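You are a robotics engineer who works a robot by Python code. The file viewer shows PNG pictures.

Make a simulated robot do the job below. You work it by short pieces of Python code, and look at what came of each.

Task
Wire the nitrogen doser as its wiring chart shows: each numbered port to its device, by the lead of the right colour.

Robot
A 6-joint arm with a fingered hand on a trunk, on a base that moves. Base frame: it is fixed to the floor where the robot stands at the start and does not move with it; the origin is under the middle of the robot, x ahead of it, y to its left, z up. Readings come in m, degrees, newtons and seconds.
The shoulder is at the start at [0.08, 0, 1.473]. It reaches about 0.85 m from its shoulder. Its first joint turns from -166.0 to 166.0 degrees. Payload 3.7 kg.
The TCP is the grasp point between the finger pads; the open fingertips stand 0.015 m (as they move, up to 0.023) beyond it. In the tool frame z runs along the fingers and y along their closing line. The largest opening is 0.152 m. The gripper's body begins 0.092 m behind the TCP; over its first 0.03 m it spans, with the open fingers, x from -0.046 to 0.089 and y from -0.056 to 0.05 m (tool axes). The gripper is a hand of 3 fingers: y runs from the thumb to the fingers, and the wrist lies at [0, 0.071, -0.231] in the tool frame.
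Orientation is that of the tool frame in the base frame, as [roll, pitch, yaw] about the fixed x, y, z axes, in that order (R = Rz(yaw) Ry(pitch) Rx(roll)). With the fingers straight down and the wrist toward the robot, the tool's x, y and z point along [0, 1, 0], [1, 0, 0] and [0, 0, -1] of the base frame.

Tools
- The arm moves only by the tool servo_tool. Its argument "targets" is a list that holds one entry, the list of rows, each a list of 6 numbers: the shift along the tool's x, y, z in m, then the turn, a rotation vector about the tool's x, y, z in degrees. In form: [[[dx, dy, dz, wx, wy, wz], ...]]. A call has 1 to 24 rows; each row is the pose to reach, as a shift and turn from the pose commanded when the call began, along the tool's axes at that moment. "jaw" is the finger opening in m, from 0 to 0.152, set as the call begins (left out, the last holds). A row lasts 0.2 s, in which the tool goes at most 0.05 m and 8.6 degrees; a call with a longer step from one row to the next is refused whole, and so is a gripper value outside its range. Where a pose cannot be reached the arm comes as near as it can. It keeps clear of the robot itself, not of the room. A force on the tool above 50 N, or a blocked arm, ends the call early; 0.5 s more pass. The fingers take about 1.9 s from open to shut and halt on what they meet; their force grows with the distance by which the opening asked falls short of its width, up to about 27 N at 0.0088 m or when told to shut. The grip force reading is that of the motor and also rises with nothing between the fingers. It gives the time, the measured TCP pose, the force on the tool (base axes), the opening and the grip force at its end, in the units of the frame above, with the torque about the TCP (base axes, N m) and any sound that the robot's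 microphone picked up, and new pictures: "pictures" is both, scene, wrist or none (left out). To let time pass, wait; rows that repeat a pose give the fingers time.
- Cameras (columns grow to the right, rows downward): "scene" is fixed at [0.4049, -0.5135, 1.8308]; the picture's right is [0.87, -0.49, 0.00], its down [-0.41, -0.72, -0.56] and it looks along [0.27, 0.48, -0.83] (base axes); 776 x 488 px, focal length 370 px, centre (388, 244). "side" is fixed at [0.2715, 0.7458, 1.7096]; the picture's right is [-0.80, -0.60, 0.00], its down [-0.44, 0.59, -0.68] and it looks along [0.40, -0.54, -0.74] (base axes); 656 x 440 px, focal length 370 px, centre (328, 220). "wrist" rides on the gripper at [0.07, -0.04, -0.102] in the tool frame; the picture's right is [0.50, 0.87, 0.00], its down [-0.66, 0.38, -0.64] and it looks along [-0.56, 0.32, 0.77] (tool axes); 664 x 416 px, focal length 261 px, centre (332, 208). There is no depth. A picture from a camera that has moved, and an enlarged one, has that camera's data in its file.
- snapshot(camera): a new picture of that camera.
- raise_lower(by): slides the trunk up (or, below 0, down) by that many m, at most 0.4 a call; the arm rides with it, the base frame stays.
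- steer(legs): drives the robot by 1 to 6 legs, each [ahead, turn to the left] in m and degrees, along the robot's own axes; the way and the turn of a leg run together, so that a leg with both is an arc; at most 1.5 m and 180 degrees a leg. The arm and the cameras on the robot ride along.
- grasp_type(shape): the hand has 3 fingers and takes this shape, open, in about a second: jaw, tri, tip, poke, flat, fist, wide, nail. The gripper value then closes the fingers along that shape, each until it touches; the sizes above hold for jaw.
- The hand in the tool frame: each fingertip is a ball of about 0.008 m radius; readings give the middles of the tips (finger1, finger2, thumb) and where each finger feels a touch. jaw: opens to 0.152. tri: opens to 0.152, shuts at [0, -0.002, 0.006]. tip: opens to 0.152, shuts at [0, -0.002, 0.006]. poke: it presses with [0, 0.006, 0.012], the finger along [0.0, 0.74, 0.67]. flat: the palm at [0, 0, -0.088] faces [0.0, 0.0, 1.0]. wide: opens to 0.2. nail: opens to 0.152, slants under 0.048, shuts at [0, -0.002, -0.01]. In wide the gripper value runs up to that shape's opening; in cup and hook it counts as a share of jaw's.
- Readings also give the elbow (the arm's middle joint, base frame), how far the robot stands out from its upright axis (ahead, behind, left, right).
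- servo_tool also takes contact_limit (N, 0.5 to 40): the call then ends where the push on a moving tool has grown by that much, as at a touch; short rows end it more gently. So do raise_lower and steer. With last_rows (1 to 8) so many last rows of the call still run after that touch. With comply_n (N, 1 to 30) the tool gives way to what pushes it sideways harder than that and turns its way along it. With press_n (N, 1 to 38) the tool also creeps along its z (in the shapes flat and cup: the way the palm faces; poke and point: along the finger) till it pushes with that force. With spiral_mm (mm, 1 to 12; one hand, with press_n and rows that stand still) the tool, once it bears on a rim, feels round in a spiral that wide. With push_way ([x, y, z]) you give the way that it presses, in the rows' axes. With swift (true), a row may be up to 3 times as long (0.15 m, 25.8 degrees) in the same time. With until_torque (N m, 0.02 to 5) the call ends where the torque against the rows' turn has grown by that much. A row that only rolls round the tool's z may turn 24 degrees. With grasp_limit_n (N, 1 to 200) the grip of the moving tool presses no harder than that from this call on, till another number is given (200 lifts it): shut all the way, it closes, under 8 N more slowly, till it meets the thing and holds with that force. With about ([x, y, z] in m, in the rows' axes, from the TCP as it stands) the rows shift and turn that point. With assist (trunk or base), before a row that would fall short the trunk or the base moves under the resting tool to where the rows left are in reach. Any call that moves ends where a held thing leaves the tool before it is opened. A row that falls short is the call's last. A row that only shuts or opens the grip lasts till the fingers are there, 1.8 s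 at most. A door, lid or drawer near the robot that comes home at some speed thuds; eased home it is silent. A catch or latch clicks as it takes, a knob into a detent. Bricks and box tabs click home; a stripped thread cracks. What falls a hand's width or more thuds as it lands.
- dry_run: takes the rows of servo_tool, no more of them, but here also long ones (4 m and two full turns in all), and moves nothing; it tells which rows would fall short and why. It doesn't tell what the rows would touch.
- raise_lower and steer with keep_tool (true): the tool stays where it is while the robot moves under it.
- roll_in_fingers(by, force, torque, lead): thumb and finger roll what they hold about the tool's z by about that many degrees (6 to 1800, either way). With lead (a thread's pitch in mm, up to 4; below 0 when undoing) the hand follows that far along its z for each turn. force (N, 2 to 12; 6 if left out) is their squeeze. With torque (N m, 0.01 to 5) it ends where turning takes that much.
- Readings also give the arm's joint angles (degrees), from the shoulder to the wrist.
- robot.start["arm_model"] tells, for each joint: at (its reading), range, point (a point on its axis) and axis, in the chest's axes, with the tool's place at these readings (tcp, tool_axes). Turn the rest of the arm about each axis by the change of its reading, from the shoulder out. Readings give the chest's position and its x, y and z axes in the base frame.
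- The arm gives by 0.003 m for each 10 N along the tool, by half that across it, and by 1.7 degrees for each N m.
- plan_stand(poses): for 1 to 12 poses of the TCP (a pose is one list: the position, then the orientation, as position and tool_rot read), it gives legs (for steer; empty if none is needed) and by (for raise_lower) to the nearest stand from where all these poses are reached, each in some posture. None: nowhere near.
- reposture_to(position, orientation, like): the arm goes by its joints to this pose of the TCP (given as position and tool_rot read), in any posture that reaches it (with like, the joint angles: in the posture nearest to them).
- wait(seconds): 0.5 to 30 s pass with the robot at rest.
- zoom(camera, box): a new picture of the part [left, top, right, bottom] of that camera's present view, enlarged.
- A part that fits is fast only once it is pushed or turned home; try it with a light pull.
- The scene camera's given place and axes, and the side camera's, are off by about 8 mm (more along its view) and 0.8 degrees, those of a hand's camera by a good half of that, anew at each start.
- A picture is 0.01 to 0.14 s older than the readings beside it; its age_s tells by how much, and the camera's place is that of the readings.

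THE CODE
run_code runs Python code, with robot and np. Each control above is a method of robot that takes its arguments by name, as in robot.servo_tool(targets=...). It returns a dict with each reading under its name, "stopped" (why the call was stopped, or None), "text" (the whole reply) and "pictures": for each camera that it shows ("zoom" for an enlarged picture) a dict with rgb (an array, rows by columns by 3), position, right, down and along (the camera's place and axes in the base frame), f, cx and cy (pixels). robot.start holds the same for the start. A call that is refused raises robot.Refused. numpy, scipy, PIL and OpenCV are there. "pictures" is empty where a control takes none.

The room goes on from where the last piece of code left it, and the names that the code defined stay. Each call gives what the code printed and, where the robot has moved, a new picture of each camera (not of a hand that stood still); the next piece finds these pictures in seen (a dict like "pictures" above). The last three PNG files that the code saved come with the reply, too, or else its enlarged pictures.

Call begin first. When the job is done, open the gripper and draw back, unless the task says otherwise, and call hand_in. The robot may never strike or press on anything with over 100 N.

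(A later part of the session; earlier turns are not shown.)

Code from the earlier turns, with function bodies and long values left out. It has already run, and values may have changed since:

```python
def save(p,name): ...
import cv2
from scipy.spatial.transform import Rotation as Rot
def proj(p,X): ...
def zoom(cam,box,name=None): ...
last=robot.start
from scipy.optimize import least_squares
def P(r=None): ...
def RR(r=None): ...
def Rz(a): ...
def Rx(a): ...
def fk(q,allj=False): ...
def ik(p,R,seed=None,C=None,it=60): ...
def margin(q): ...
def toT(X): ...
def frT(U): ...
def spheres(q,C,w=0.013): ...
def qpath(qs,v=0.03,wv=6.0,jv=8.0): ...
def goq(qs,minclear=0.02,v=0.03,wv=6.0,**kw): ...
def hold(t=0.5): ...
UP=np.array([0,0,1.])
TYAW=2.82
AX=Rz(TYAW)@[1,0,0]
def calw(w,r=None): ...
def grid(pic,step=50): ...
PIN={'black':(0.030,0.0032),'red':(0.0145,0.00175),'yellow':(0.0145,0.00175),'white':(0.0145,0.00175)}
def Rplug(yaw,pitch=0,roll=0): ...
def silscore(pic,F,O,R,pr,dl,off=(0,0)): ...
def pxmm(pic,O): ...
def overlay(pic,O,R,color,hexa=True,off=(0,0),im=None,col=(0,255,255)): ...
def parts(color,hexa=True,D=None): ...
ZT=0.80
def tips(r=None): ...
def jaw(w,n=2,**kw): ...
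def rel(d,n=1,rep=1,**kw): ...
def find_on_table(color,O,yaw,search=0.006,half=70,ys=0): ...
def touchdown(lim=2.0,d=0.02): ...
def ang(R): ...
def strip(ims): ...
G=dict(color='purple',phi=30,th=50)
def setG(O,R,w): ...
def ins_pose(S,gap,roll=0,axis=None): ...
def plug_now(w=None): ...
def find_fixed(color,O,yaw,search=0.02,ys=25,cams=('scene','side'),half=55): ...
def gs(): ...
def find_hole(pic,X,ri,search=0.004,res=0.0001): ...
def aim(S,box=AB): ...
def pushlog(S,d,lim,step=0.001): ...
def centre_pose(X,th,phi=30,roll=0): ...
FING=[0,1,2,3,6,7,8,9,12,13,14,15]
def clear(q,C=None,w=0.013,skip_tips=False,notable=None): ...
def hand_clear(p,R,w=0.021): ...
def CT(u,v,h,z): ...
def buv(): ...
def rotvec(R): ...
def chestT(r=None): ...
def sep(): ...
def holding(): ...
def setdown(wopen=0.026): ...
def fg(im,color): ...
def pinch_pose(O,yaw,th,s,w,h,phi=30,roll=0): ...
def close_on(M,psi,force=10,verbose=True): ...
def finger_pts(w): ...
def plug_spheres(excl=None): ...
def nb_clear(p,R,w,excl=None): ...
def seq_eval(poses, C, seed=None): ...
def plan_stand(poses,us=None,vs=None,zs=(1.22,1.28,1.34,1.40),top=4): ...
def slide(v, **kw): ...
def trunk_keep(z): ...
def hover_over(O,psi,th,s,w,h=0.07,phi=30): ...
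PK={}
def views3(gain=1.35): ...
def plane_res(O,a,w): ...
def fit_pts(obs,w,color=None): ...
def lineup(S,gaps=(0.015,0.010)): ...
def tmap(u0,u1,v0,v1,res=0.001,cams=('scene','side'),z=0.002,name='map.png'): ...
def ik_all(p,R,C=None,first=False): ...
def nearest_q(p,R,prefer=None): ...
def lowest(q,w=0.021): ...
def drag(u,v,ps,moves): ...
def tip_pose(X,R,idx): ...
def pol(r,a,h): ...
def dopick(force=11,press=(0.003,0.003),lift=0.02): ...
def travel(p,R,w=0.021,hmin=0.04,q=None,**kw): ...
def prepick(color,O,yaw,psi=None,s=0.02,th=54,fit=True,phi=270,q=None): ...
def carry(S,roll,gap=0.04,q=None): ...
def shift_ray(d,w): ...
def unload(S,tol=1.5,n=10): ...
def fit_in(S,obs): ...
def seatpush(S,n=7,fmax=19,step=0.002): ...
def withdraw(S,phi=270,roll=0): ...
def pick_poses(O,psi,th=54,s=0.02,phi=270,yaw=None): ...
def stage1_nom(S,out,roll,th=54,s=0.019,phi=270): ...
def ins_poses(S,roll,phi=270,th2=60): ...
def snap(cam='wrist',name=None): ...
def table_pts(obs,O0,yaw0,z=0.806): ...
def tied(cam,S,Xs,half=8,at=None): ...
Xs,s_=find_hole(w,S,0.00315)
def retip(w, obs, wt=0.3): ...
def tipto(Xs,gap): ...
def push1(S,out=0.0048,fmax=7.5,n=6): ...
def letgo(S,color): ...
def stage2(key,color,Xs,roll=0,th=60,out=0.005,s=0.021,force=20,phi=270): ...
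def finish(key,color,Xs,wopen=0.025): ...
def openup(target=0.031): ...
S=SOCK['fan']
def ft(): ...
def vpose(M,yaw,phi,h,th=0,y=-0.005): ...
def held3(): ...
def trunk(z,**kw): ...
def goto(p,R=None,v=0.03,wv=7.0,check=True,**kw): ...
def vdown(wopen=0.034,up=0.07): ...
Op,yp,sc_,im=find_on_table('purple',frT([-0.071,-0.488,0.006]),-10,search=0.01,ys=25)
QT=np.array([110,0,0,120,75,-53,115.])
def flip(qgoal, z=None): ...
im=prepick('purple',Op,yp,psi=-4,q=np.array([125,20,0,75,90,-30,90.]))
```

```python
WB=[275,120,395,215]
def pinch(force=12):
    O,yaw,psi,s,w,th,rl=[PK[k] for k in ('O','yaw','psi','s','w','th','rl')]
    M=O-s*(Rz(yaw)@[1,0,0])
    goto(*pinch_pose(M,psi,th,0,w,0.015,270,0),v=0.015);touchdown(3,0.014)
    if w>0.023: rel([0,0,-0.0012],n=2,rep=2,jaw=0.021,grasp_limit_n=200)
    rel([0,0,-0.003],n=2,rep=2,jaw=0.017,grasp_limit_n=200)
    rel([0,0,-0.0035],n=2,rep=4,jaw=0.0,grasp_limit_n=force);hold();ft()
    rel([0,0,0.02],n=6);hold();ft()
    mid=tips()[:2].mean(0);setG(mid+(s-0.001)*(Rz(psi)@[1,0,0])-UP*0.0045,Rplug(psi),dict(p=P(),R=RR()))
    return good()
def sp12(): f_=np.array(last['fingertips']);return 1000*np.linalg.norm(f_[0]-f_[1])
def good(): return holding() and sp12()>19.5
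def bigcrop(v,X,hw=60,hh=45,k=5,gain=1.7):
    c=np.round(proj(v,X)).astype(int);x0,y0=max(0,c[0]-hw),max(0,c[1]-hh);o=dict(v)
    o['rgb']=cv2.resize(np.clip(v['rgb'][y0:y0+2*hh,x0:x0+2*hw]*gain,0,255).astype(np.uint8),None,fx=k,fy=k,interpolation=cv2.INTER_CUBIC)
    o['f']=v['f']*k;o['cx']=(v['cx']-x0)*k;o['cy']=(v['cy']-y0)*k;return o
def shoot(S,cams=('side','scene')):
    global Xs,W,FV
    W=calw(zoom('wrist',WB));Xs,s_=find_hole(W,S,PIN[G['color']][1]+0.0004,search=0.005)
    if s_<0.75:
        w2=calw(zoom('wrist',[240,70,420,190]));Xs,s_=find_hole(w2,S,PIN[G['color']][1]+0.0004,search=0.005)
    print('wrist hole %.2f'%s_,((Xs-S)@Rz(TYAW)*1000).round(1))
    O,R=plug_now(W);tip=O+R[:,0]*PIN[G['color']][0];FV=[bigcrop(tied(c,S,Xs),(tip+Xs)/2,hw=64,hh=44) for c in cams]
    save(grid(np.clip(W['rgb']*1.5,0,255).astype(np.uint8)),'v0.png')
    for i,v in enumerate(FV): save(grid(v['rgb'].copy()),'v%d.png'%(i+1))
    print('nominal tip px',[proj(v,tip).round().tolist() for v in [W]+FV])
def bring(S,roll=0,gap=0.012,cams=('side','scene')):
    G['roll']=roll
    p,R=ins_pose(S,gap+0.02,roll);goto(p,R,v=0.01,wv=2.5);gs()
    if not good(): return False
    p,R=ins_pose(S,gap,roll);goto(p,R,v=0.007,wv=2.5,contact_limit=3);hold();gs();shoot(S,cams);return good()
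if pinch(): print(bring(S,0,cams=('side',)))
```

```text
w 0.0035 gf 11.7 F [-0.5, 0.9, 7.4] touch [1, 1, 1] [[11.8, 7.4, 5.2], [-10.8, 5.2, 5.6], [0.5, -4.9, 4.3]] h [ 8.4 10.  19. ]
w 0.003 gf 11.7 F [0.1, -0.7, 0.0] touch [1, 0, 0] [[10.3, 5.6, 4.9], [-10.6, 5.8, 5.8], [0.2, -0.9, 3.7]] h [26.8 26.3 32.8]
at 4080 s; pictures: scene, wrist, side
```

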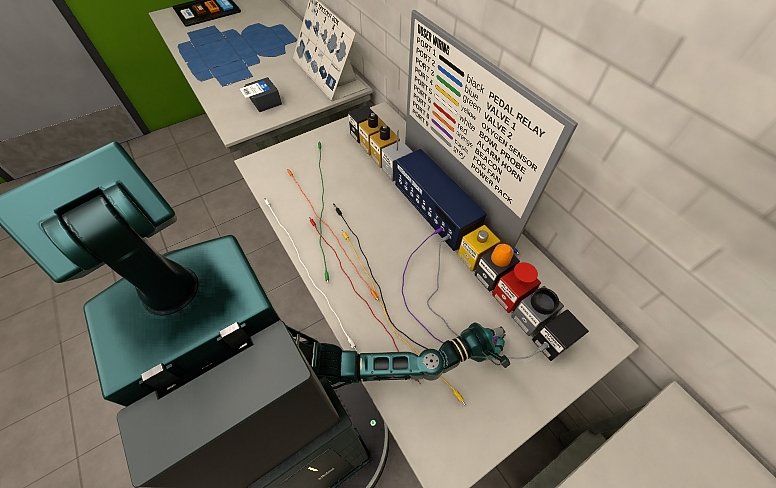

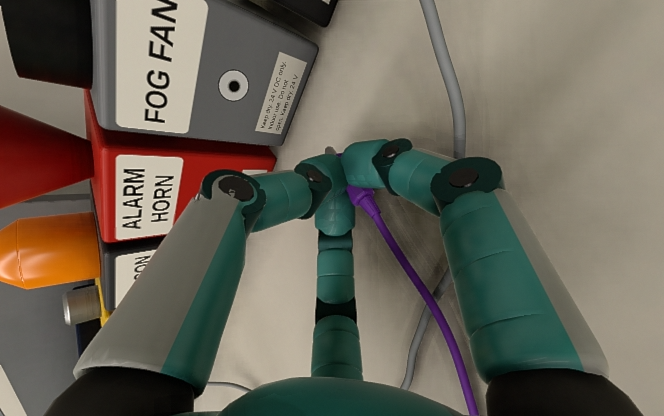

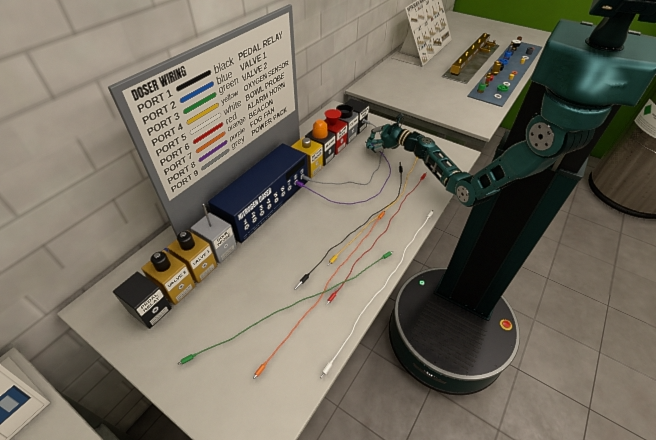

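```python
def good(): return last['gripper_force']>3 and sp12()>19.3
print(bring(S,0,cams=('side',)));ft()
```

```text
grip w 0.003 gf 11.8 sep 20.9 touch [1, 0, 0] F [0.2, 0.9, -0.1] 
grip w 0.003 gf 11.6 sep 20.9 touch [1, 0, 0] F [0.9, -0.4, -0.7] 
wrist hole 0.96 [-0.   0.2 -0.3]
side hole score 0.97 [ 0.   0.5 -0.3]
nominal tip px [[282.0, 126.0], [450.0, 233.0]]
True
w 0.003 gf 11.6 F [0.9, -0.4, -0.7] touch [1, 0, 0] [[10.3, 5.6, 4.9], [-10.6, 5.8, 5.8], [0.2, -0.9, 3.7]] h [57.6 56.9 63.5]
at 4083 s; pictures: scene, wrist, side, v0.png, v1.png
```

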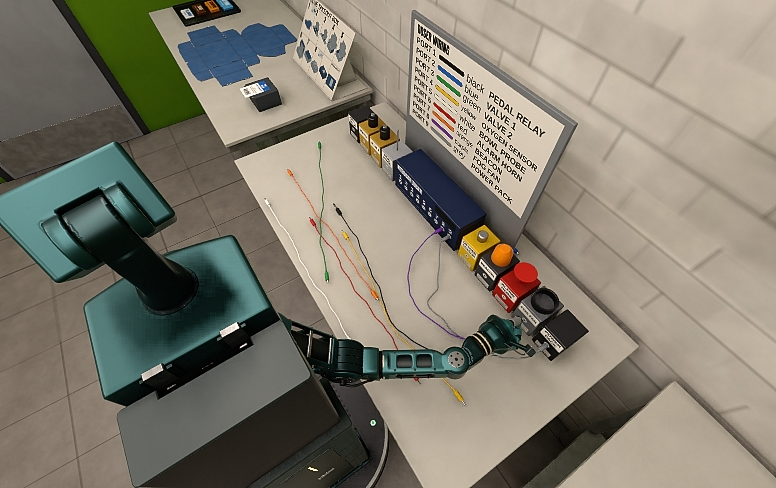

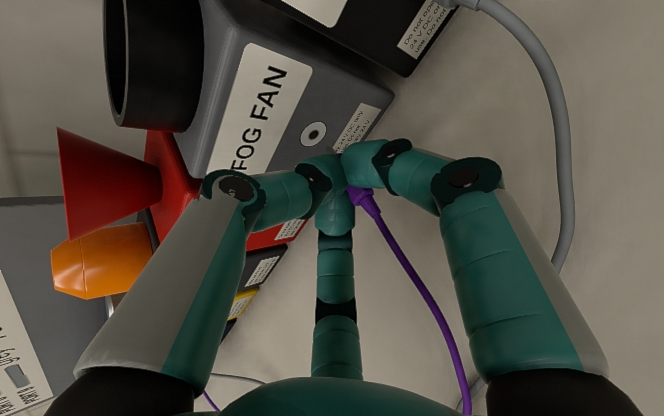

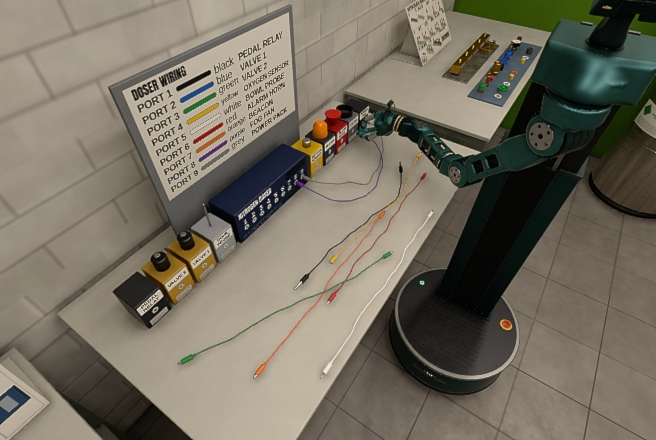

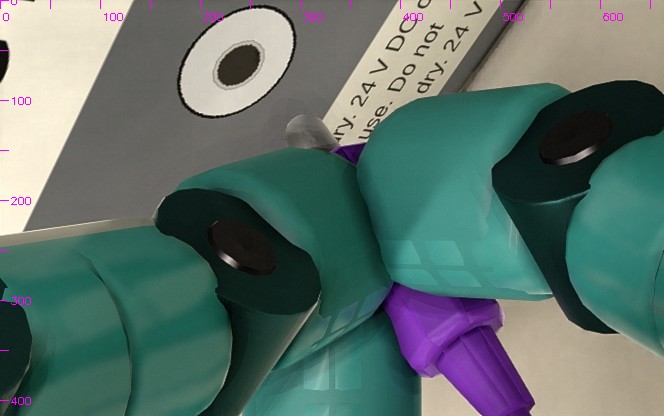

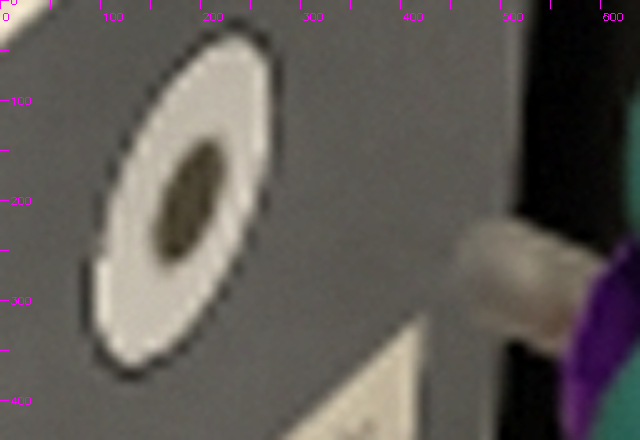

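```python
def fit2(tipw,rear,boot=None,fixed=()):
    w=W;Lp=PIN[G['color']][0];O0,R0=plug_now(w);f_=np.array(last['fingertips']);T3=w['p']+f_@w['R'].T;sp=sp12()
    obs=[(w,Lp,*tipw,0.25),(w,-0.028,*rear,0.3)]+([(w,-0.039,*boot,0.5)] if boot else [])+[(FV[i],Lp,u,v,0.5) for i,u,v in fixed]
    def pose(x): return O0+R0@(x[:3]/1000),R0@Rot.from_rotvec([0,x[3],x[4]],degrees=True).as_matrix()
    def geo(O,R):
        a=R[:,0];n=T3[1]-T3[0];n/=np.linalg.norm(n);m=T3[:2].mean(0);d=m-O;d-=a*(d@a);return d@n*1000,d@np.cross(a,n)*1000,np.degrees(np.arcsin(a@n)),(m-O)@a*1000
    def ff(x):
        O,R=pose(x);g=geo(O,R)
        return np.r_[np.concatenate([(proj(p,O+R[:,0]*a)-[u,v])/pxmm(p,O)/sg for p,a,u,v,sg in obs]),(g[0]-0.9)/0.7,(g[1]-4.3-(22.4-sp)*0.7)/0.9,g[2]/3]
    s=least_squares(ff,np.zeros(5));O,R=pose(s.x);print('res',s.fun.round(1),'yaw,pitch',np.round(ang(R),1),'lat,up,skew,s',np.round(geo(O,R),1));setG(O,R,w)
    return overlay(w,O,R,G['color'])
def go_in(S,out=None,fmax=7.5):
    global Xs
    Lp=PIN[G['color']][0];out=out or Lp-0.0047
    goto(*ins_pose(Xs,0.006,G['roll']),v=0.004,wv=1.5);hold();gs()
    e,g,s_,im0=aim(S)
    if s_>0.8:
        O,R=plug_now();Xs=O+R[:,0]*Lp+e+g*AX
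    tipto(Xs,0.002);tipto(Xs,0.001)
    push1(Xs,out=out,fmax=fmax,n=8)
    w=calw(zoom('wrist',WB));return [im0,overlay(w,*plug_now(w),G['color'])]
ov=fit2((295,122),(464,341),fixed=[(0,463,258)])
ims=go_in(S);save(strip([ov]+ims),'t.png')
```

```text
res [ 0.3  0.5 -0.4 -0.5  0.4 -0.8 -0.4  0.9  0.3] yaw,pitch [2.4 0.4] lat,up,skew,s [  0.6   6.2   1.  -18.5]
grip w 0.003 gf 11.8 sep 20.9 touch [1, 0, 0] F [0.4, -0.4, -0.8] 
aim: hole score 0.95 seen-nominal [ 0.   0.3 -0.8] gap 5.5 err(l,up) [-0.43 -0.3 ] axis [ 2.9 -0.1]
move [ 3.5 -0.4 -0.3]
move [-0.4 -0.7  1.8]
front-to-face 11.2 F(a,l,u) [-0.3 -0.3 -0.7] w 0.003 12.1 {} 
front-to-face 9.3 F(a,l,u) [-0.3  0.  -0.7] w 0.003 11.9 {} 
front-to-face 8.1 F(a,l,u) [-1.5 -0.  -0.4] w 0.003 12.5 {} 
front-to-face 5.9 F(a,l,u) [-3.  -0.7 -1.2] w 0.003 11.9 {} 
front-to-face 5.9 F(a,l,u) [-4.4 -0.1 -1. ] w 0.003 11.8 {} 
front-to-face 4.7 F(a,l,u) [-5.6  0.1 -1.1] w 0.003 11.9 {} 
grip w 0.003 gf 11.9 sep 20.9 touch [1, 0, 0] F [-5.6, -0.2, -1.1]
at 4092 s; pictures: scene, wrist, side, t.png
```

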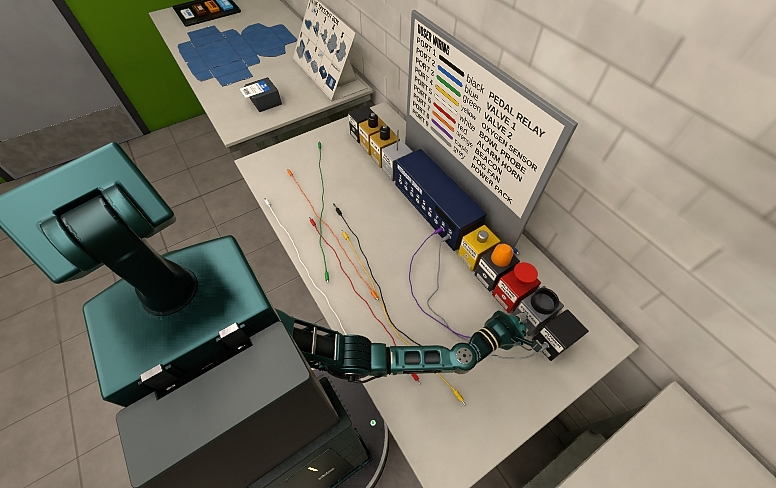

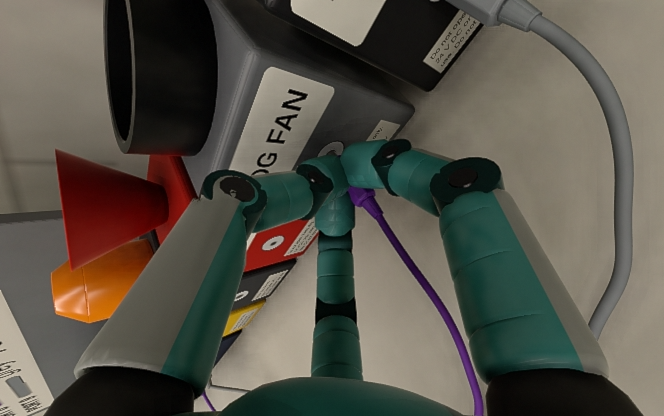

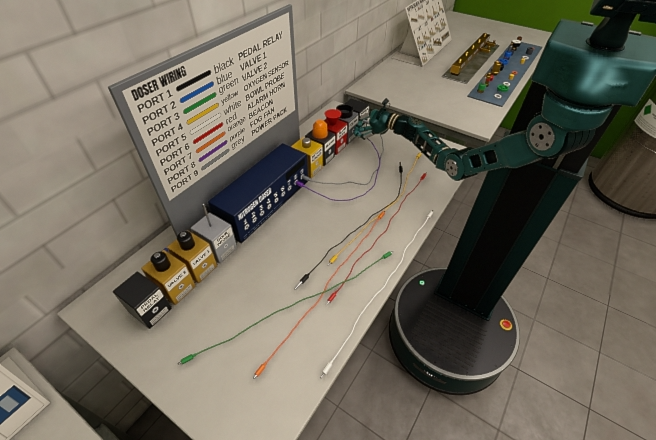

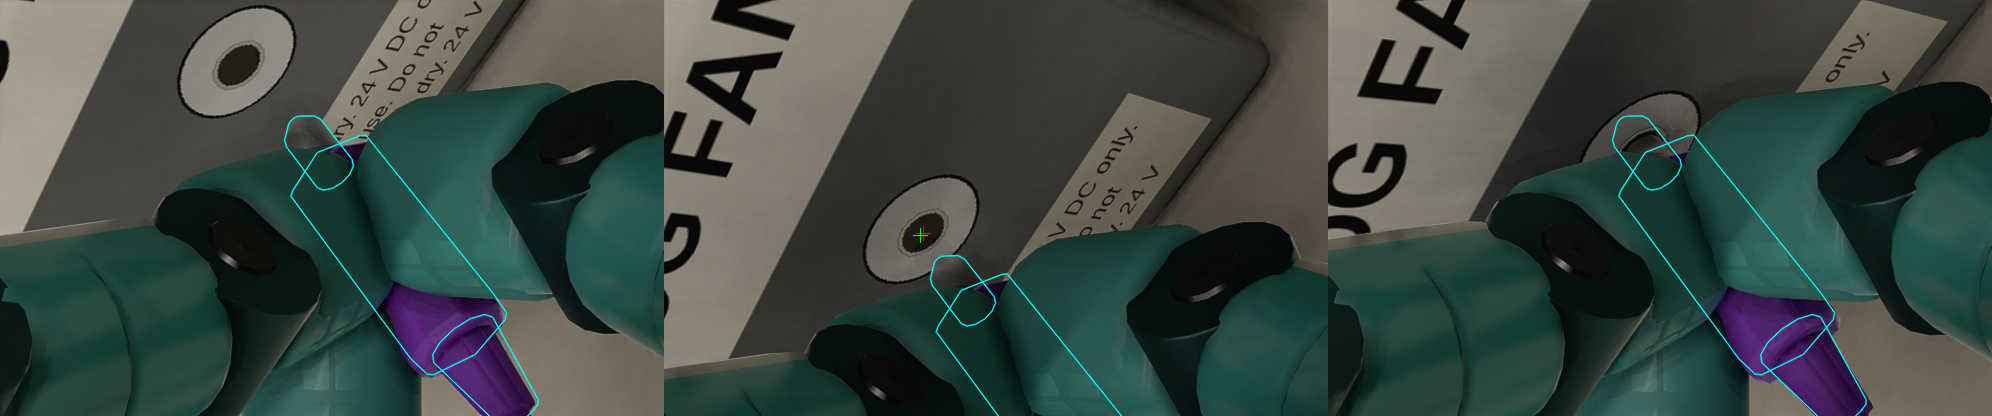

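```python
def stayed(w,color,Xs):
    # how far out is the plug, along the socket's axis; from the colour mask in the wrist picture
    F=cv2.GaussianBlur(fg(w['rgb'],color),(0,0),1.5);pr=parts(color);R=Rplug(TYAW);k=pxmm(w,Xs)
    outs=np.arange(-0.002,PIN[color][0]+0.002,0.0005);sc_=[silscore(w,F,Xs-AX*o,R,pr,max(1.5,0.7*k),(0,0)) for o in outs];i=int(np.argmax(sc_))
    print('out %.1f score %.2f'%(outs[i]*1000,sc_[i]));return outs[i],sc_[i]
pushlog(Xs,0.0015,5)
w=letgo(Xs,'purple');out,sc_=stayed(w,'purple',Xs);im0=overlay(w,Xs-AX*out,Rplug(TYAW),'purple');ims=[im0]
if sc_>0.15 and out<0.007:
    if stage2('fan','purple',Xs,out=out):
        ims.append(finish('fan','purple',Xs))
save(strip(ims),'t.png')
```

```text
front-to-face 3.0 F(a,l,u) [-4.3 -0.2  0.9] w 0.0029 11.8 {} 
grip w 0.0028 gf 12.0 sep 20.0 touch [1, 1, 0] F [2.2, -1.7, 0.4] 
grip w 0.015 gf 0.1 sep 27.1 touch [0, 0, 1] F [-0.8, 1.0, 0.3] 
grip w 0.014 gf 0.0 sep 27.1 touch None F [0.5, 0.1, -0.5] 
grip w 0.0203 gf 0.1 sep 32.5 touch None F [-0.5, -0.8, -0.1] 
out 6.5 score 0.31
clear (0.0117, 'devR', 12) (29.0, 33.0, 9.7)
grip w 0.0203 gf 0.0 sep 32.5 touch None F [0.6, 0.7, 0.5] 
grip w 0.0092 gf 6.7 sep 25.3 touch [1, 1, 1] F [0.5, 0.4, -0.4] 
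grip w 0.0094 gf 20.0 sep 21.5 touch [1, 1, 1] F [2.2, 0.0, 1.9] 
[[-30.3, -9.4, -7.0], [-30.3, 12.1, -5.7], [-22.6, 1.7, 8.7]]
[-27.5   1.   -1.7] F [-2.7  0.6  2.9] w 0.0095 20.1 [1, 1, 1] [] 
[-26.3   0.5  -0.4] F [-6.5  0.7  2.4] w 0.0096 19.8 [1, 1, 1] [] 
[-25.9   0.2   0.1] F [-8.2  0.   2.6] w 0.0096 20.3 [1, 1, 1] [] 
[-24.9   1.7   0.9] F [-9.7 -0.   2.2] w 0.0098 19.7 [1, 1, 1] [] 
[-21.3   1.4   0.8] F [-8.6 -0.1  3. ] w 0.0097 20.4 [1, 1, 1] ['heard: snap'] 
press [-21.7   1.    0.3] [-9.8  0.7  2.6] []
pull [-22.2   1.4   1.1] [2.1 0.1 2.1]
grip w 0.0254 gf 0.0 sep 35.9 touch None F [0.5, -0.2, 0.0]
at 4116 s; pictures: scene, wrist, side, t.png
```

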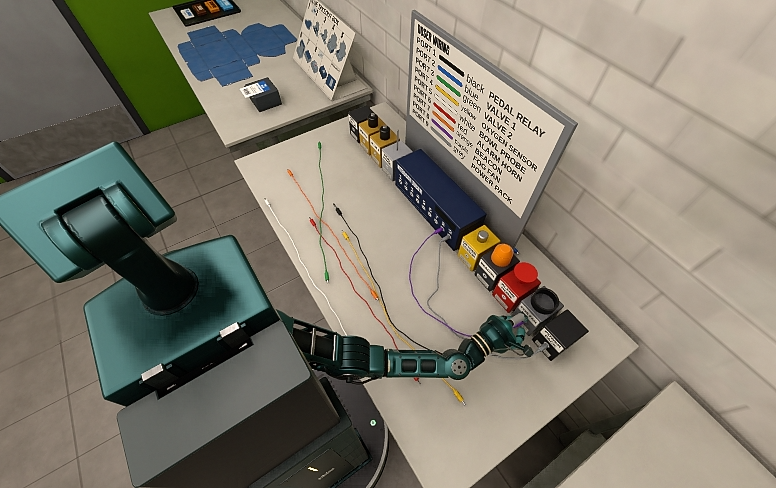

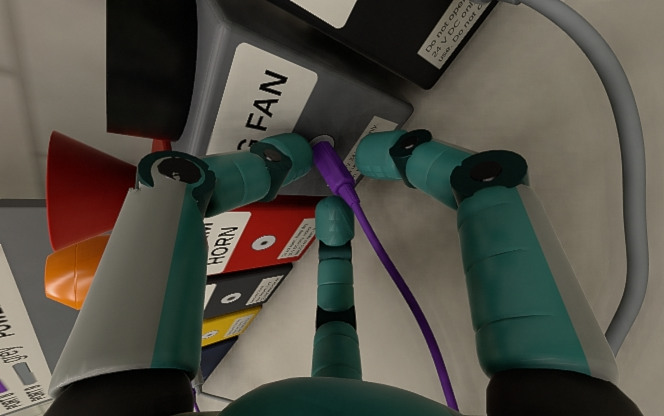

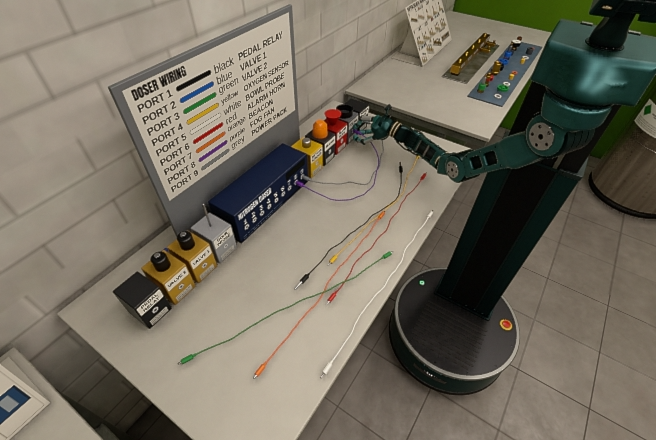

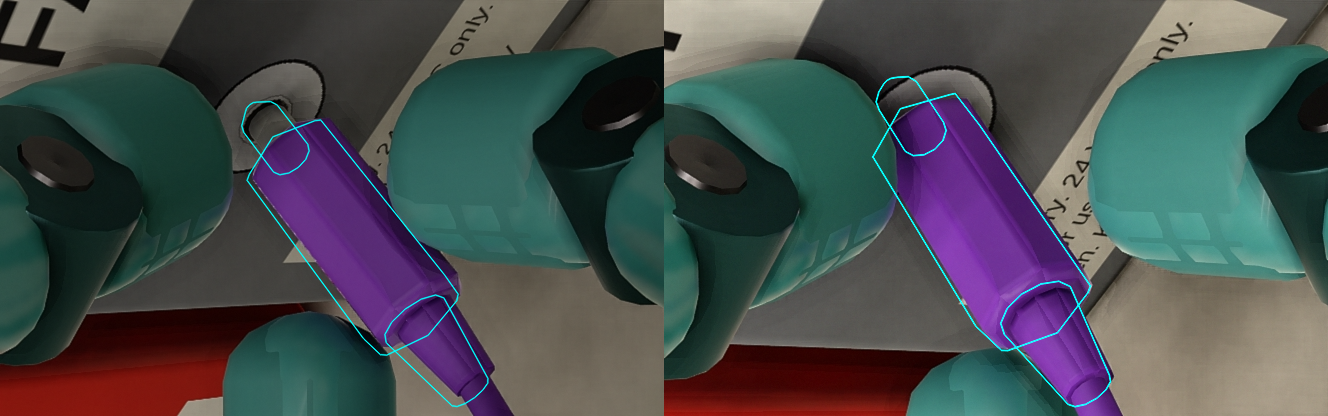

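```python
def withdraw(S,phi=270,roll=0):
    hu=Rz(TYAW)@Rx(roll)@UP
    rel(-AX*0.004,n=2,rep=0,contact_limit=6);openup()
    r=rel(-AX*0.010+hu*0.004,n=3,rep=0,contact_limit=6)
    if r['stopped']: print('withdraw stop',r['stopped'],r['contact_force']);return
    p,R=centre_pose(S-AX*0.055+hu*0.045,58,phi,roll);r=goto(p,R,v=0.01,wv=3);print('F',r['contact_force'],r.get('touch'))
def home():
    T=chestT()@fk(QT);travel(T[:3,3],T[:3,:3],w=0.03,q=QT.copy(),v=0.04,wv=8)
withdraw(Xs);home();slide(0.3)
tmap(-0.47,0.06,-0.68,0.1,0.0007,cams=('scene',))
```

```text
grip w 0.0254 gf 0.1 sep 35.9 touch None F [-0.6, 0.0, -0.6] 
F [-0.3, 0.2, 0.1] None
base [-0.669  0.294 90.78 ]
at 4126 s; pictures: scene, wrist, side, map.png
```

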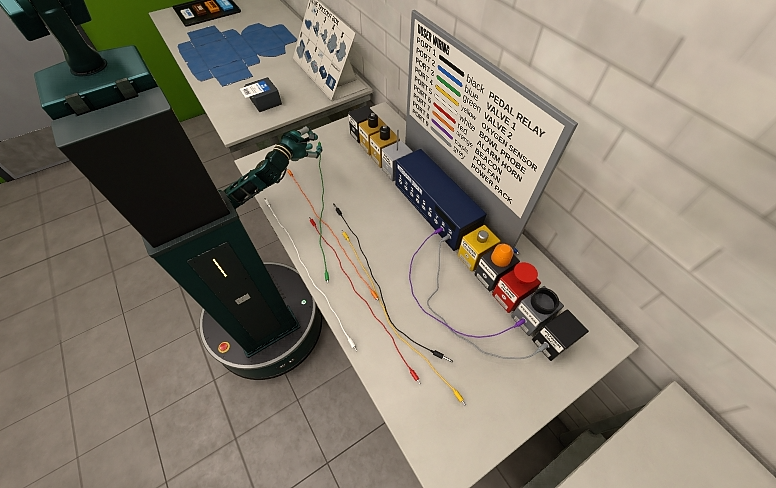

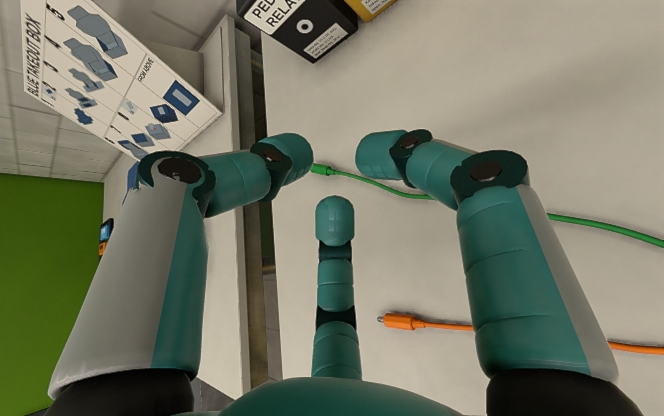

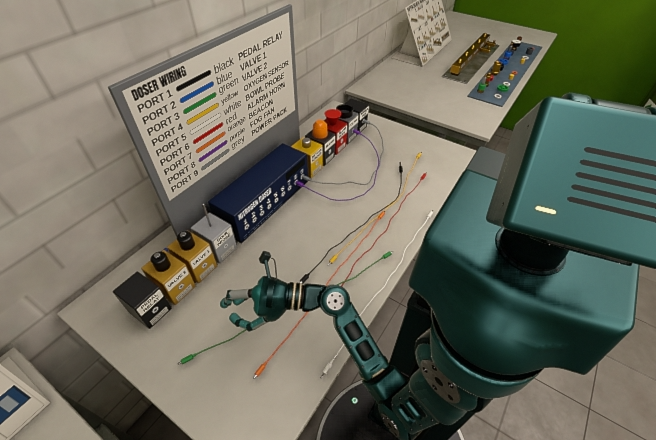

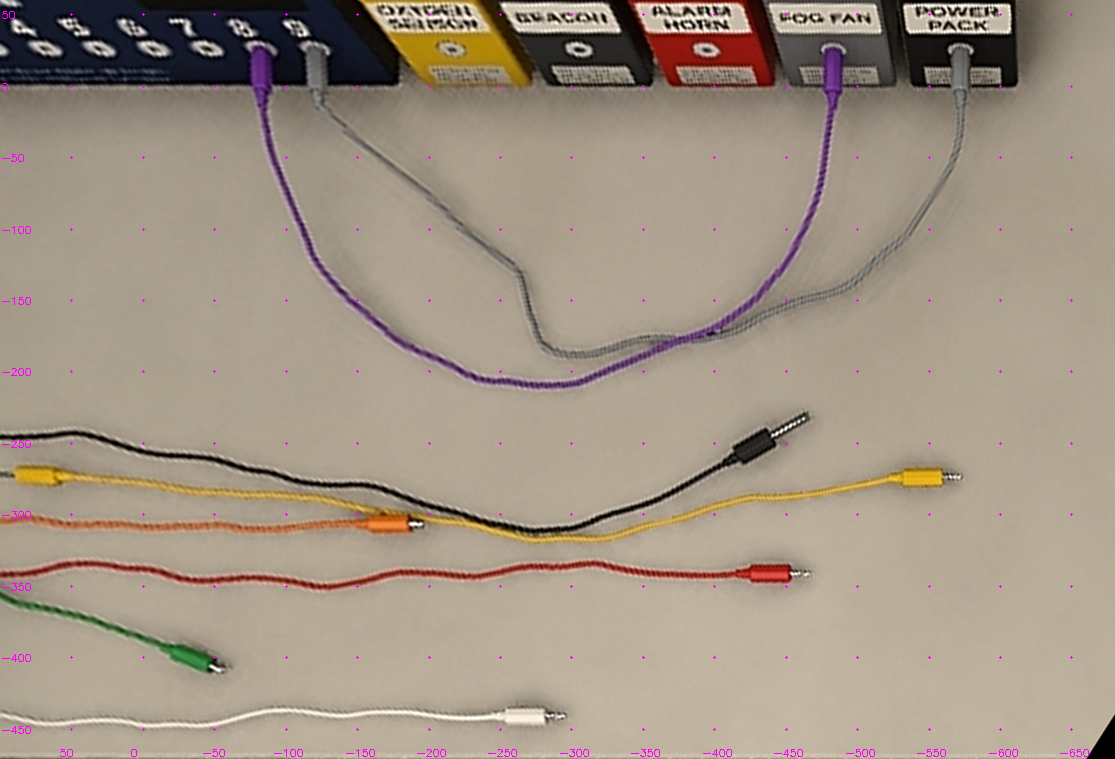

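```python
def locate(color,u,v,yawT,cams=('scene','side'),search=0.015,ys=20):
    (s_,O,y,_),ims=find_fixed(color,frT([u,v,0.006]),yawT+TYAW,search=search,ys=ys,half=25,cams=cams);print(color,toT(O).round(4),round(y,1));return O,y,strip(ims)
def mid_of(O,yaw): return np.array(O)-0.014*(Rz(yaw)@[1,0,0])
def vplan(items,vs=None,zs=(1.26,1.32,1.40,1.47),top=2,phis=(180,0)):
    for phi in phis:
        print('phi',phi);plan_stand([vpose(M,y,phi,h,th) for M,y,th in items for h in (0.01,0.08)],vs=vs,zs=zs,top=top)
Og,yg,im=locate('green',-0.133,0.545,66,cams=('side',));save(im,'t.png')
Oo,yo,im2=locate('orange',-0.309,0.465,90,cams=('side',))
vplan([(mid_of(Og,yg),yg,0),(frT([-0.39,0.57,0]),92,0),(mid_of(Oo,yo),yo,0)],vs=[0.2,0.3,0.4,0.5])
```

```text
side [0.7702 0.6717 0.806 ] 69.7 0.39
green [-0.1368  0.5406  0.006 ] 69.7
side [0.6019 0.5845 0.806 ] 93.0 0.48
orange [-0.3091  0.4618  0.006 ] 93.0
phi 180
(np.float64(14.6), np.float64(-0.669), 0.2, 1.32, 15, 0.1543, 0.0828) [  60.   50.   30.  -37.  -60. -112.] [  60.   11.  115.  -19.  -90. -156.]
(np.float64(6.9), np.float64(-0.669), 0.2, 1.26, 7, 0.0982, 0.0828) [  60.   46.   51.  -33.  -74. -123.] [  60.   17.  122.  -19. -102. -160.]
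phi 0
at 4126 s; pictures: t.png
```

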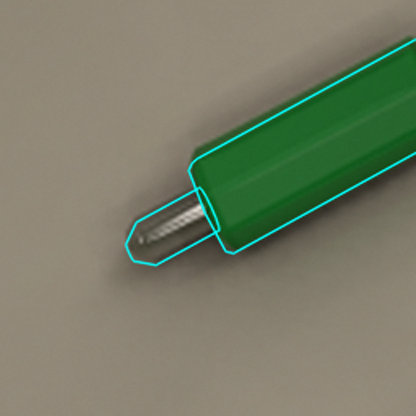

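```python
def lift_clear(hmin=0.13):
    h=min(lowest(np.array(last['joint angles']),0.03),9)
    if P()[2]-ZT<hmin: goto(P()+UP*(hmin-(P()[2]-ZT)),v=0.03)
def gostand(v,z,p,R,q,w=0.034):
    # p,R,q: the hover pose and its joints at that stand.  The arm takes those joints with the trunk high, then the base slides and the trunk sinks.
    q=np.array(q);z0=last['chest position'][2];v0=buv()[1];q0=np.array(last['joint angles'])
    if abs(v-v0)<0.02 and abs(z-z0)<0.012 and np.abs(q-q0).max()<70: travel(p,R,w=w,q=ik(p,R,q)[0]);return
    def okay(zz):
        for vv in np.linspace(v0,v,2+int(abs(v-v0)/0.04)):
            C=CT(buv()[0],vv,buv()[2],zz);S_,r_=spheres(q,C,0.035)
            if clear(q,C,0.035)[0]<0.03 or (S_[:,2]-r_).min()-ZT<(0.085 if abs(v-v0)>=0.02 else 0.03): return False
        C=CT(*buv(),zz)
        for x in qpath([q]):
            S_,r_=spheres(x,C,0.035)
            if clear(x,C,0.035)[0]<0.03 or (S_[:,2]-r_).min()-ZT<0.075: return False
        return True
    for zz in sorted(set([max(z0,z),min(1.47,max(z0,z)+0.07),min(1.47,max(z0,z)+0.14),min(1.47,max(z0,z)+0.21),1.47])):
        if okay(zz): trunk(zz);goq([q],v=0.04,wv=8);slide(v);trunk(z);break
    else:
        print('via QT');flip(QT);slide(v);trunk(max(z,1.3));flip(q);trunk(z)
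    goto(p,R,v=0.02)
def choose(poses,vs=None,zs=(1.2,1.26,1.32,1.40,1.46),top=3):
    v0=buv()[1];vm=np.mean([toT(p)[1] for p,R in poses])
    if vs is None: vs=[v for v in np.round(np.arange(round(vm,1)-0.5,vm+0.31,0.1),2) if abs(v-v0)>0.04 and -0.85<v<0.65]+([v0] if abs(vm-v0)<0.6 else [])
    return plan_stand(poses,vs=vs,zs=zs,top=top)
def vprep(color,O,yaw,phi,o=None,extra=()):
    M=mid_of(O,yaw);poses=[vpose(M,yaw,phi,h) for h in (0.07,0.01)]+list(extra)
    o=o or choose(poses)[0];G.update(color=color)
    if abs(last['gripper_width']-0.032)>0.003 or last['gripper_force']>2: jaw(0.032,4,grasp_limit_n=200)
    gostand(o[2],o[3],*poses[0],o[7][0])
    goto(*vpose(M,yaw,phi,0.032),v=0.015);hold()
    O2,y2,sc_,im=find_on_table(color,O,yaw,search=0.004);dd=(O2-O)@Rz(yaw)*1000;print('wrist fit',dd[:2].round(1),round(y2,1),round(sc_,2))
    if not(sc_>0.2 and np.abs(dd).max()<6 and abs(y2-yaw)<8): O2,y2=np.array(O),yaw;print('fit not used')
    PK.update(O=O2,yaw=y2,phi=phi);return im
def vpick(force=10,lift=0.03,off=0.0):
    M=mid_of(PK['O'],PK['yaw'])+off*(Rz(PK['yaw'])@[1,0,0]);phi=PK['phi']
    goto(*vpose(M,PK['yaw'],phi,0.017),v=0.01);touchdown(3,0.014)
    rel([0,0,-0.001],n=2,rep=2,jaw=0.024,grasp_limit_n=200)
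    rel([0,0,-0.002],n=2,rep=5,jaw=0.0,grasp_limit_n=force);hold();ft()
    rel([0,0,lift],n=8);hold();ft();return heldv()
def heldv():
    f_=np.array(last['fingertips']);return last['gripper_force']>4 and (f_[:2,1].mean()-f_[2,1])>0.018
Mdest=frT([-0.39,0.565,0])
im=vprep('green',Og,yg,180,extra=[vpose(Mdest,78,180,h) for h in (0.08,0.01)]);save(im,'t.png')
print(vpick(),last['joint angles'])
```

```text
(np.float64(26.0), np.float64(-0.669), np.float64(0.4), 1.4, 26, 0.1915, 0.0816) [  81.   30.   64.  -23.  -61. -142.] [  64.  -11.  106.  -28.  -66. -133.]
(np.float64(12.5), np.float64(-0.669), np.float64(0.4), 1.32, 13, 0.1715, 0.0816) [  81.   31.   80.  -21.  -76. -149.] [  64.  -10.  123.  -26.  -82. -142.]
(np.float64(12.3), np.float64(-0.669), np.float64(0.29), 1.32, 12, 0.1702, 0.0816) [  69.   37.   70.  -28.  -77. -136.] [  45.    1.  112.  -34.  -90. -127.]
base [-0.67  0.4  88.68] 
wrist fit [-0.6 -2.1] 69.0 0.45
w 0.0195 gf 9.9 F [-1.6, 0.3, 5.3] touch [1, 1, 1] [[10.3, 4.8, 3.5], [-10.4, 5.6, 3.2], [0.1, -15.2, 4.4]] h [10.7 11.1 10. ]
w 0.0189 gf 10.2 F [-0.1, -1.1, 0.2] touch [1, 1, 1] [[9.8, 6.3, 4.1], [-9.4, 6.3, 4.3], [0.1, -15.2, 4.4]] h [39.7 39.6 39.6]
True [79.2, 30.1, 0.0, 56.6, -25.6, -54.0, -137.8]
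at 4156 s; pictures: scene, wrist, side, t.png
```

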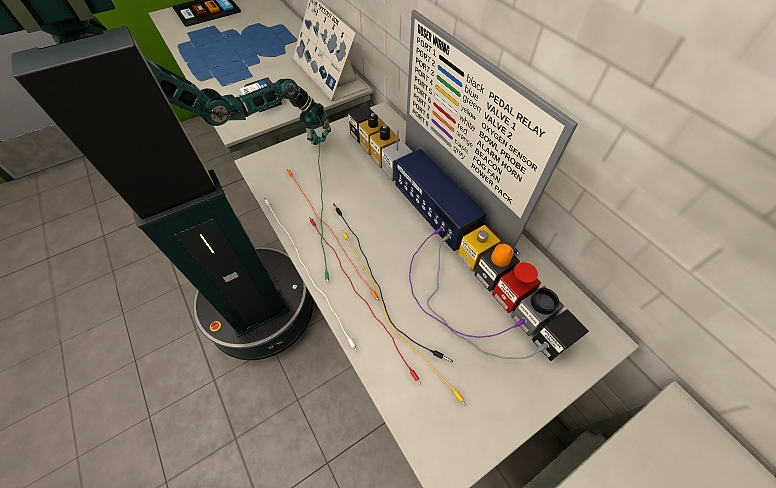

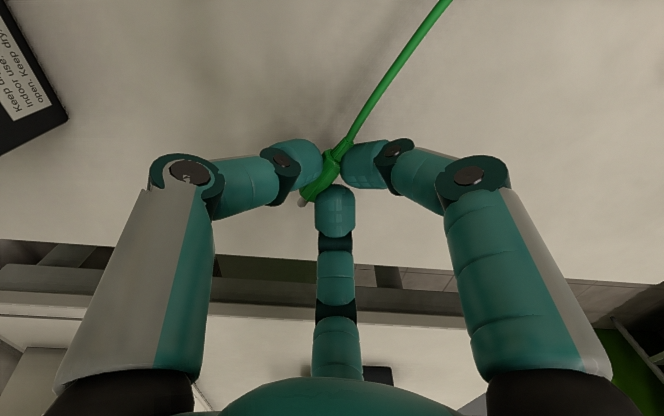

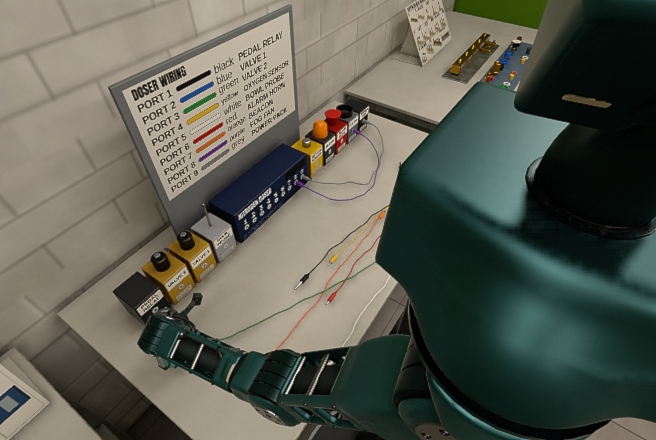

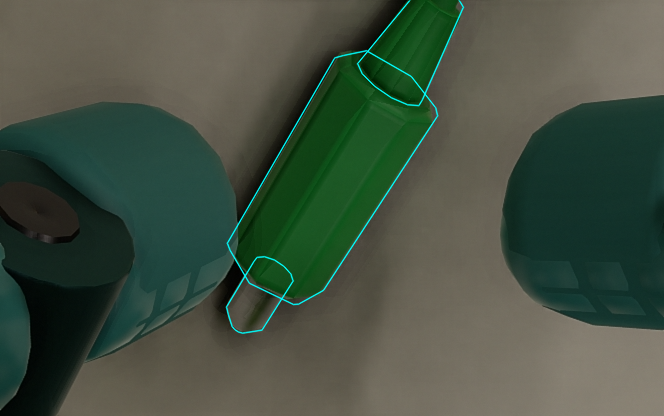

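```python
def vpath(pts,phi,v=0.02,wv=4):
    # pts: (u,v,h,yaw in the table frame,tilt)
    for u_,v_,h_,y_,t_ in pts:
        p,R=vpose(frT([u_,v_,0]),y_+TYAW,phi,h_,t_);r=goto(p,R,v=v,wv=wv,contact_limit=None) if False else goto(p,R,v=v,wv=wv)
        print((u_,v_,h_),'F',r['contact_force'],'gf',r['gripper_force'],np.round(r['joint angles']).astype(int).tolist())
        if r['stopped'] or not heldv(): ft();return False
    return True
def vcheck(pts,phi,C=None,q=None):
    q=np.array(last['joint angles']) if q is None else q;C=chestT() if C is None else C
    for u_,v_,h_,y_,t_ in pts:
        q,e=ik(*vpose(frT([u_,v_,0]),y_+TYAW,phi,h_,t_),q,C);print((u_,v_,h_),q.round().astype(int).tolist(),'err %.4f margin %.0f'%(e,margin(q)),clear(q,C,0.03,skip_tips=True,notable=FING)[:2])
pts=[(-0.16,0.51,0.12,68,0),(-0.22,0.50,0.22,70,10),(-0.385,0.53,0.22,78,10),(-0.39,0.575,0.10,80,0),(-0.39,0.585,0.03,82,0)]
trunk(1.46);vcheck(pts,180)
```

```text
(-0.16, 0.51, 0.12) [81, 25, 0, 71, -21, -62, -146] err 0.0000 margin 26 (0.1091, 'devL')
(-0.22, 0.5, 0.22) [87, 15, 0, 108, -6, -83, -157] err 0.0000 margin 15 (0.2134, 'valve2top')
(-0.385, 0.53, 0.22) [81, -10, 0, 139, -5, -89, -159] err 0.0000 margin 8 (0.2804, 'tableL')
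(-0.39, 0.575, 0.1) [60, -11, 0, 114, -25, -71, -140] err 0.0000 margin 32 (0.1427, 'tableL')
(-0.39, 0.585, 0.03) [59, -10, 0, 97, -28, -57, -133] err 0.0000 margin 39 (0.0794, 'tableL')
at 4157 s; pictures: scene, wrist, side
```

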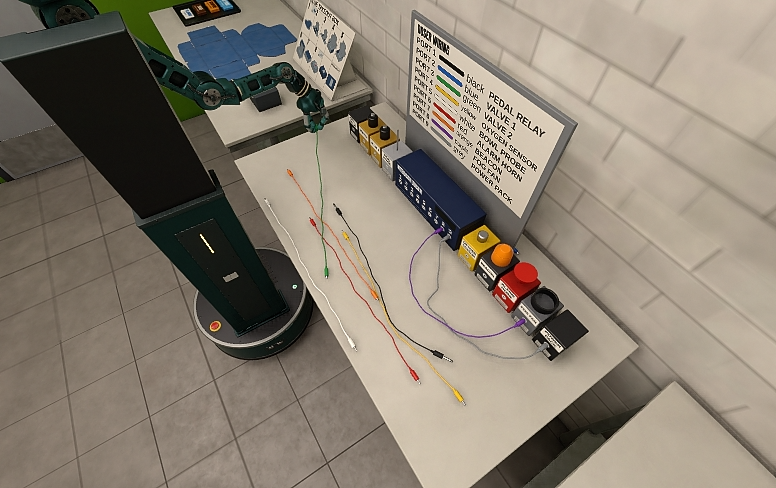

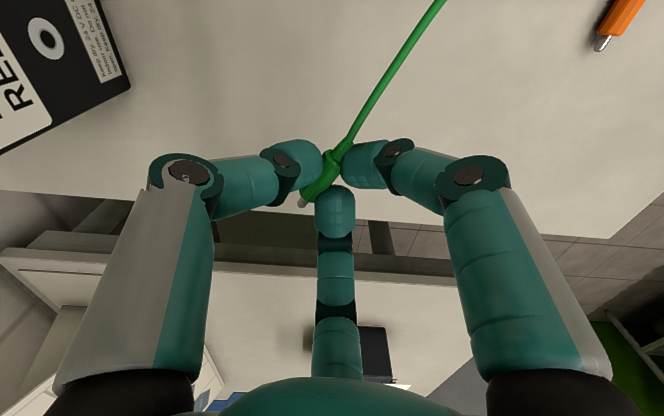

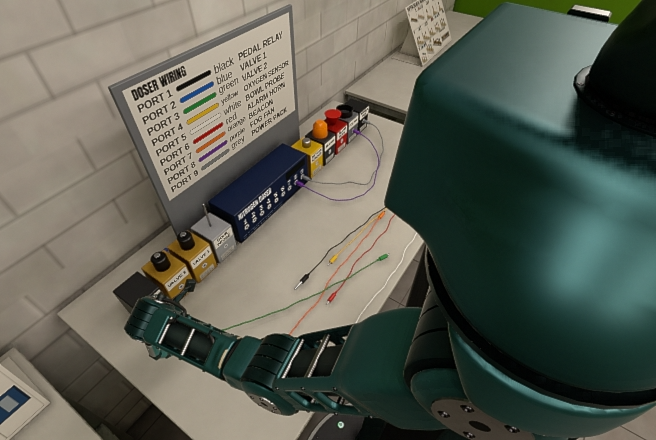

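```python
pts=[(-0.17,0.52,0.14,68,0),(-0.23,0.52,0.20,70,5),(-0.385,0.56,0.20,76,5),(-0.395,0.59,0.10,80,0)]
print(vpath(pts,180))
```

```text
(-0.17, 0.52, 0.14) F [-0.5, 0.5, -0.3] gf 10.0 [80, 23, 0, 79, -21, -68, -147]
(-0.23, 0.52, 0.2) F [-0.3, -0.1, -0.3] gf 9.9 [81, 14, 0, 106, -14, -83, -154]
(-0.385, 0.56, 0.2) F [0.5, 0.6, -0.3] gf 9.2 [67, -8, 0, 134, -18, -89, -149]
(-0.395, 0.59, 0.1) F [0.5, -0.1, -0.1] gf 9.6 [57, -12, 0, 114, -26, -72, -137]
True
at 4164 s; pictures: scene, wrist, side
```

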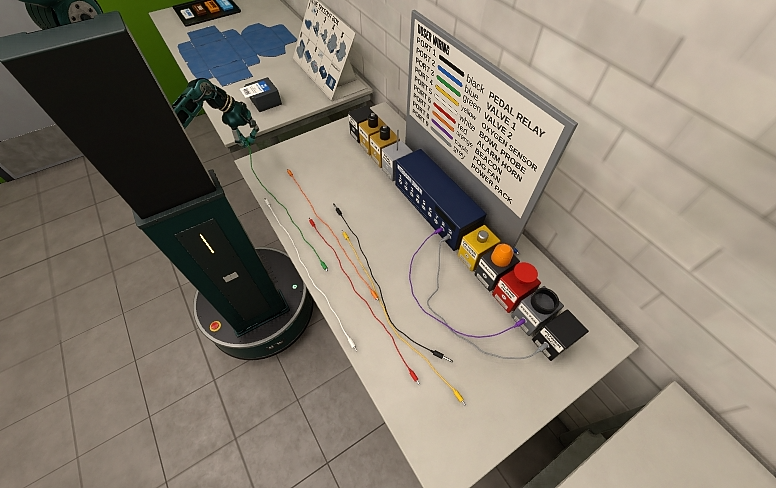

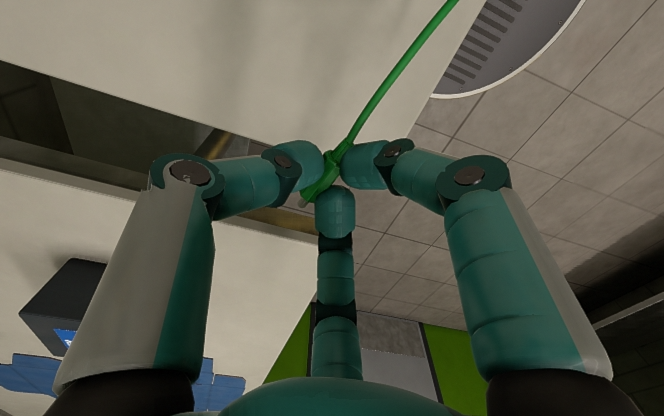

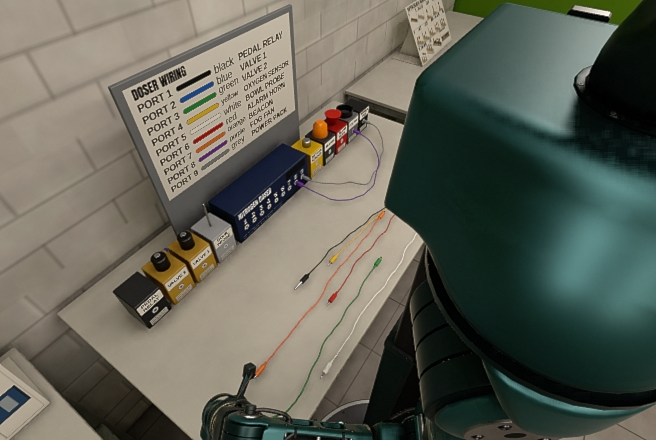

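```python
vpath([(-0.385,0.59,0.03,82,0)],180);vdown();rel([0,0,0.05],n=4)
im=vprep('orange',Oo,yo,180,extra=[vpose(frT([-0.31,0.53,0]),75,180,0.22,5)]);save(im,'t.png')
print(vpick(),last['joint angles'])
```

```text
(-0.385, 0.59, 0.03) F [-0.1, -0.3, -0.1] gf 9.9 [58, -9, 0, 96, -29, -57, -132]
down [12.1 12.   9.4] True
grip w 0.0349 gf 0.1 sep 44.0 touch None F [-0.2, -0.6, 0.4] 
(np.float64(21.1), np.float64(-0.67), np.float64(0.1), 1.46, 22, 0.1915, 0.1) [  45.   16.   74.  -30.  -62. -129.] [  37.   29.   85.  -35.  -93. -117.]
(np.float64(20.0), np.float64(-0.67), np.float64(0.0), 1.4, 21, 0.1915, 0.1) [  36.   30.   64.  -33.  -70. -123.] [  30.   48.   63.  -38.  -94. -110.]
(np.float64(19.4), np.float64(-0.67), np.float64(0.2), 1.46, 20, 0.1915, 0.1) [  58.    5.   89.  -22.  -60. -144.] [  46.   18.  104.  -32.  -95. -129.]
via QT
base [-0.664  0.099 90.98 ] 
wrist fit [-1.2 -0.4] 93.1 0.51
w 0.0157 gf 9.8 F [0.2, 0.9, 7.6] touch [1, 1, 1] [[10.5, 7.2, 5.4], [-12.9, 8.0, 5.1], [0.0, -15.3, 6.4]] h [10.2 10.5  9.5]
w 0.0152 gf 9.8 F [-0.1, -0.3, 0.7] touch [1, 1, 1] [[10.1, 5.7, 3.1], [-10.2, 5.6, 4.2], [-0.1, -16.6, 5.6]] h [39.4 38.3 36.9]
True [47.4, 16.7, 0.0, 66.1, -32.4, -55.8, -124.7]
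at 4208 s; pictures: scene, wrist, side, t.png
```

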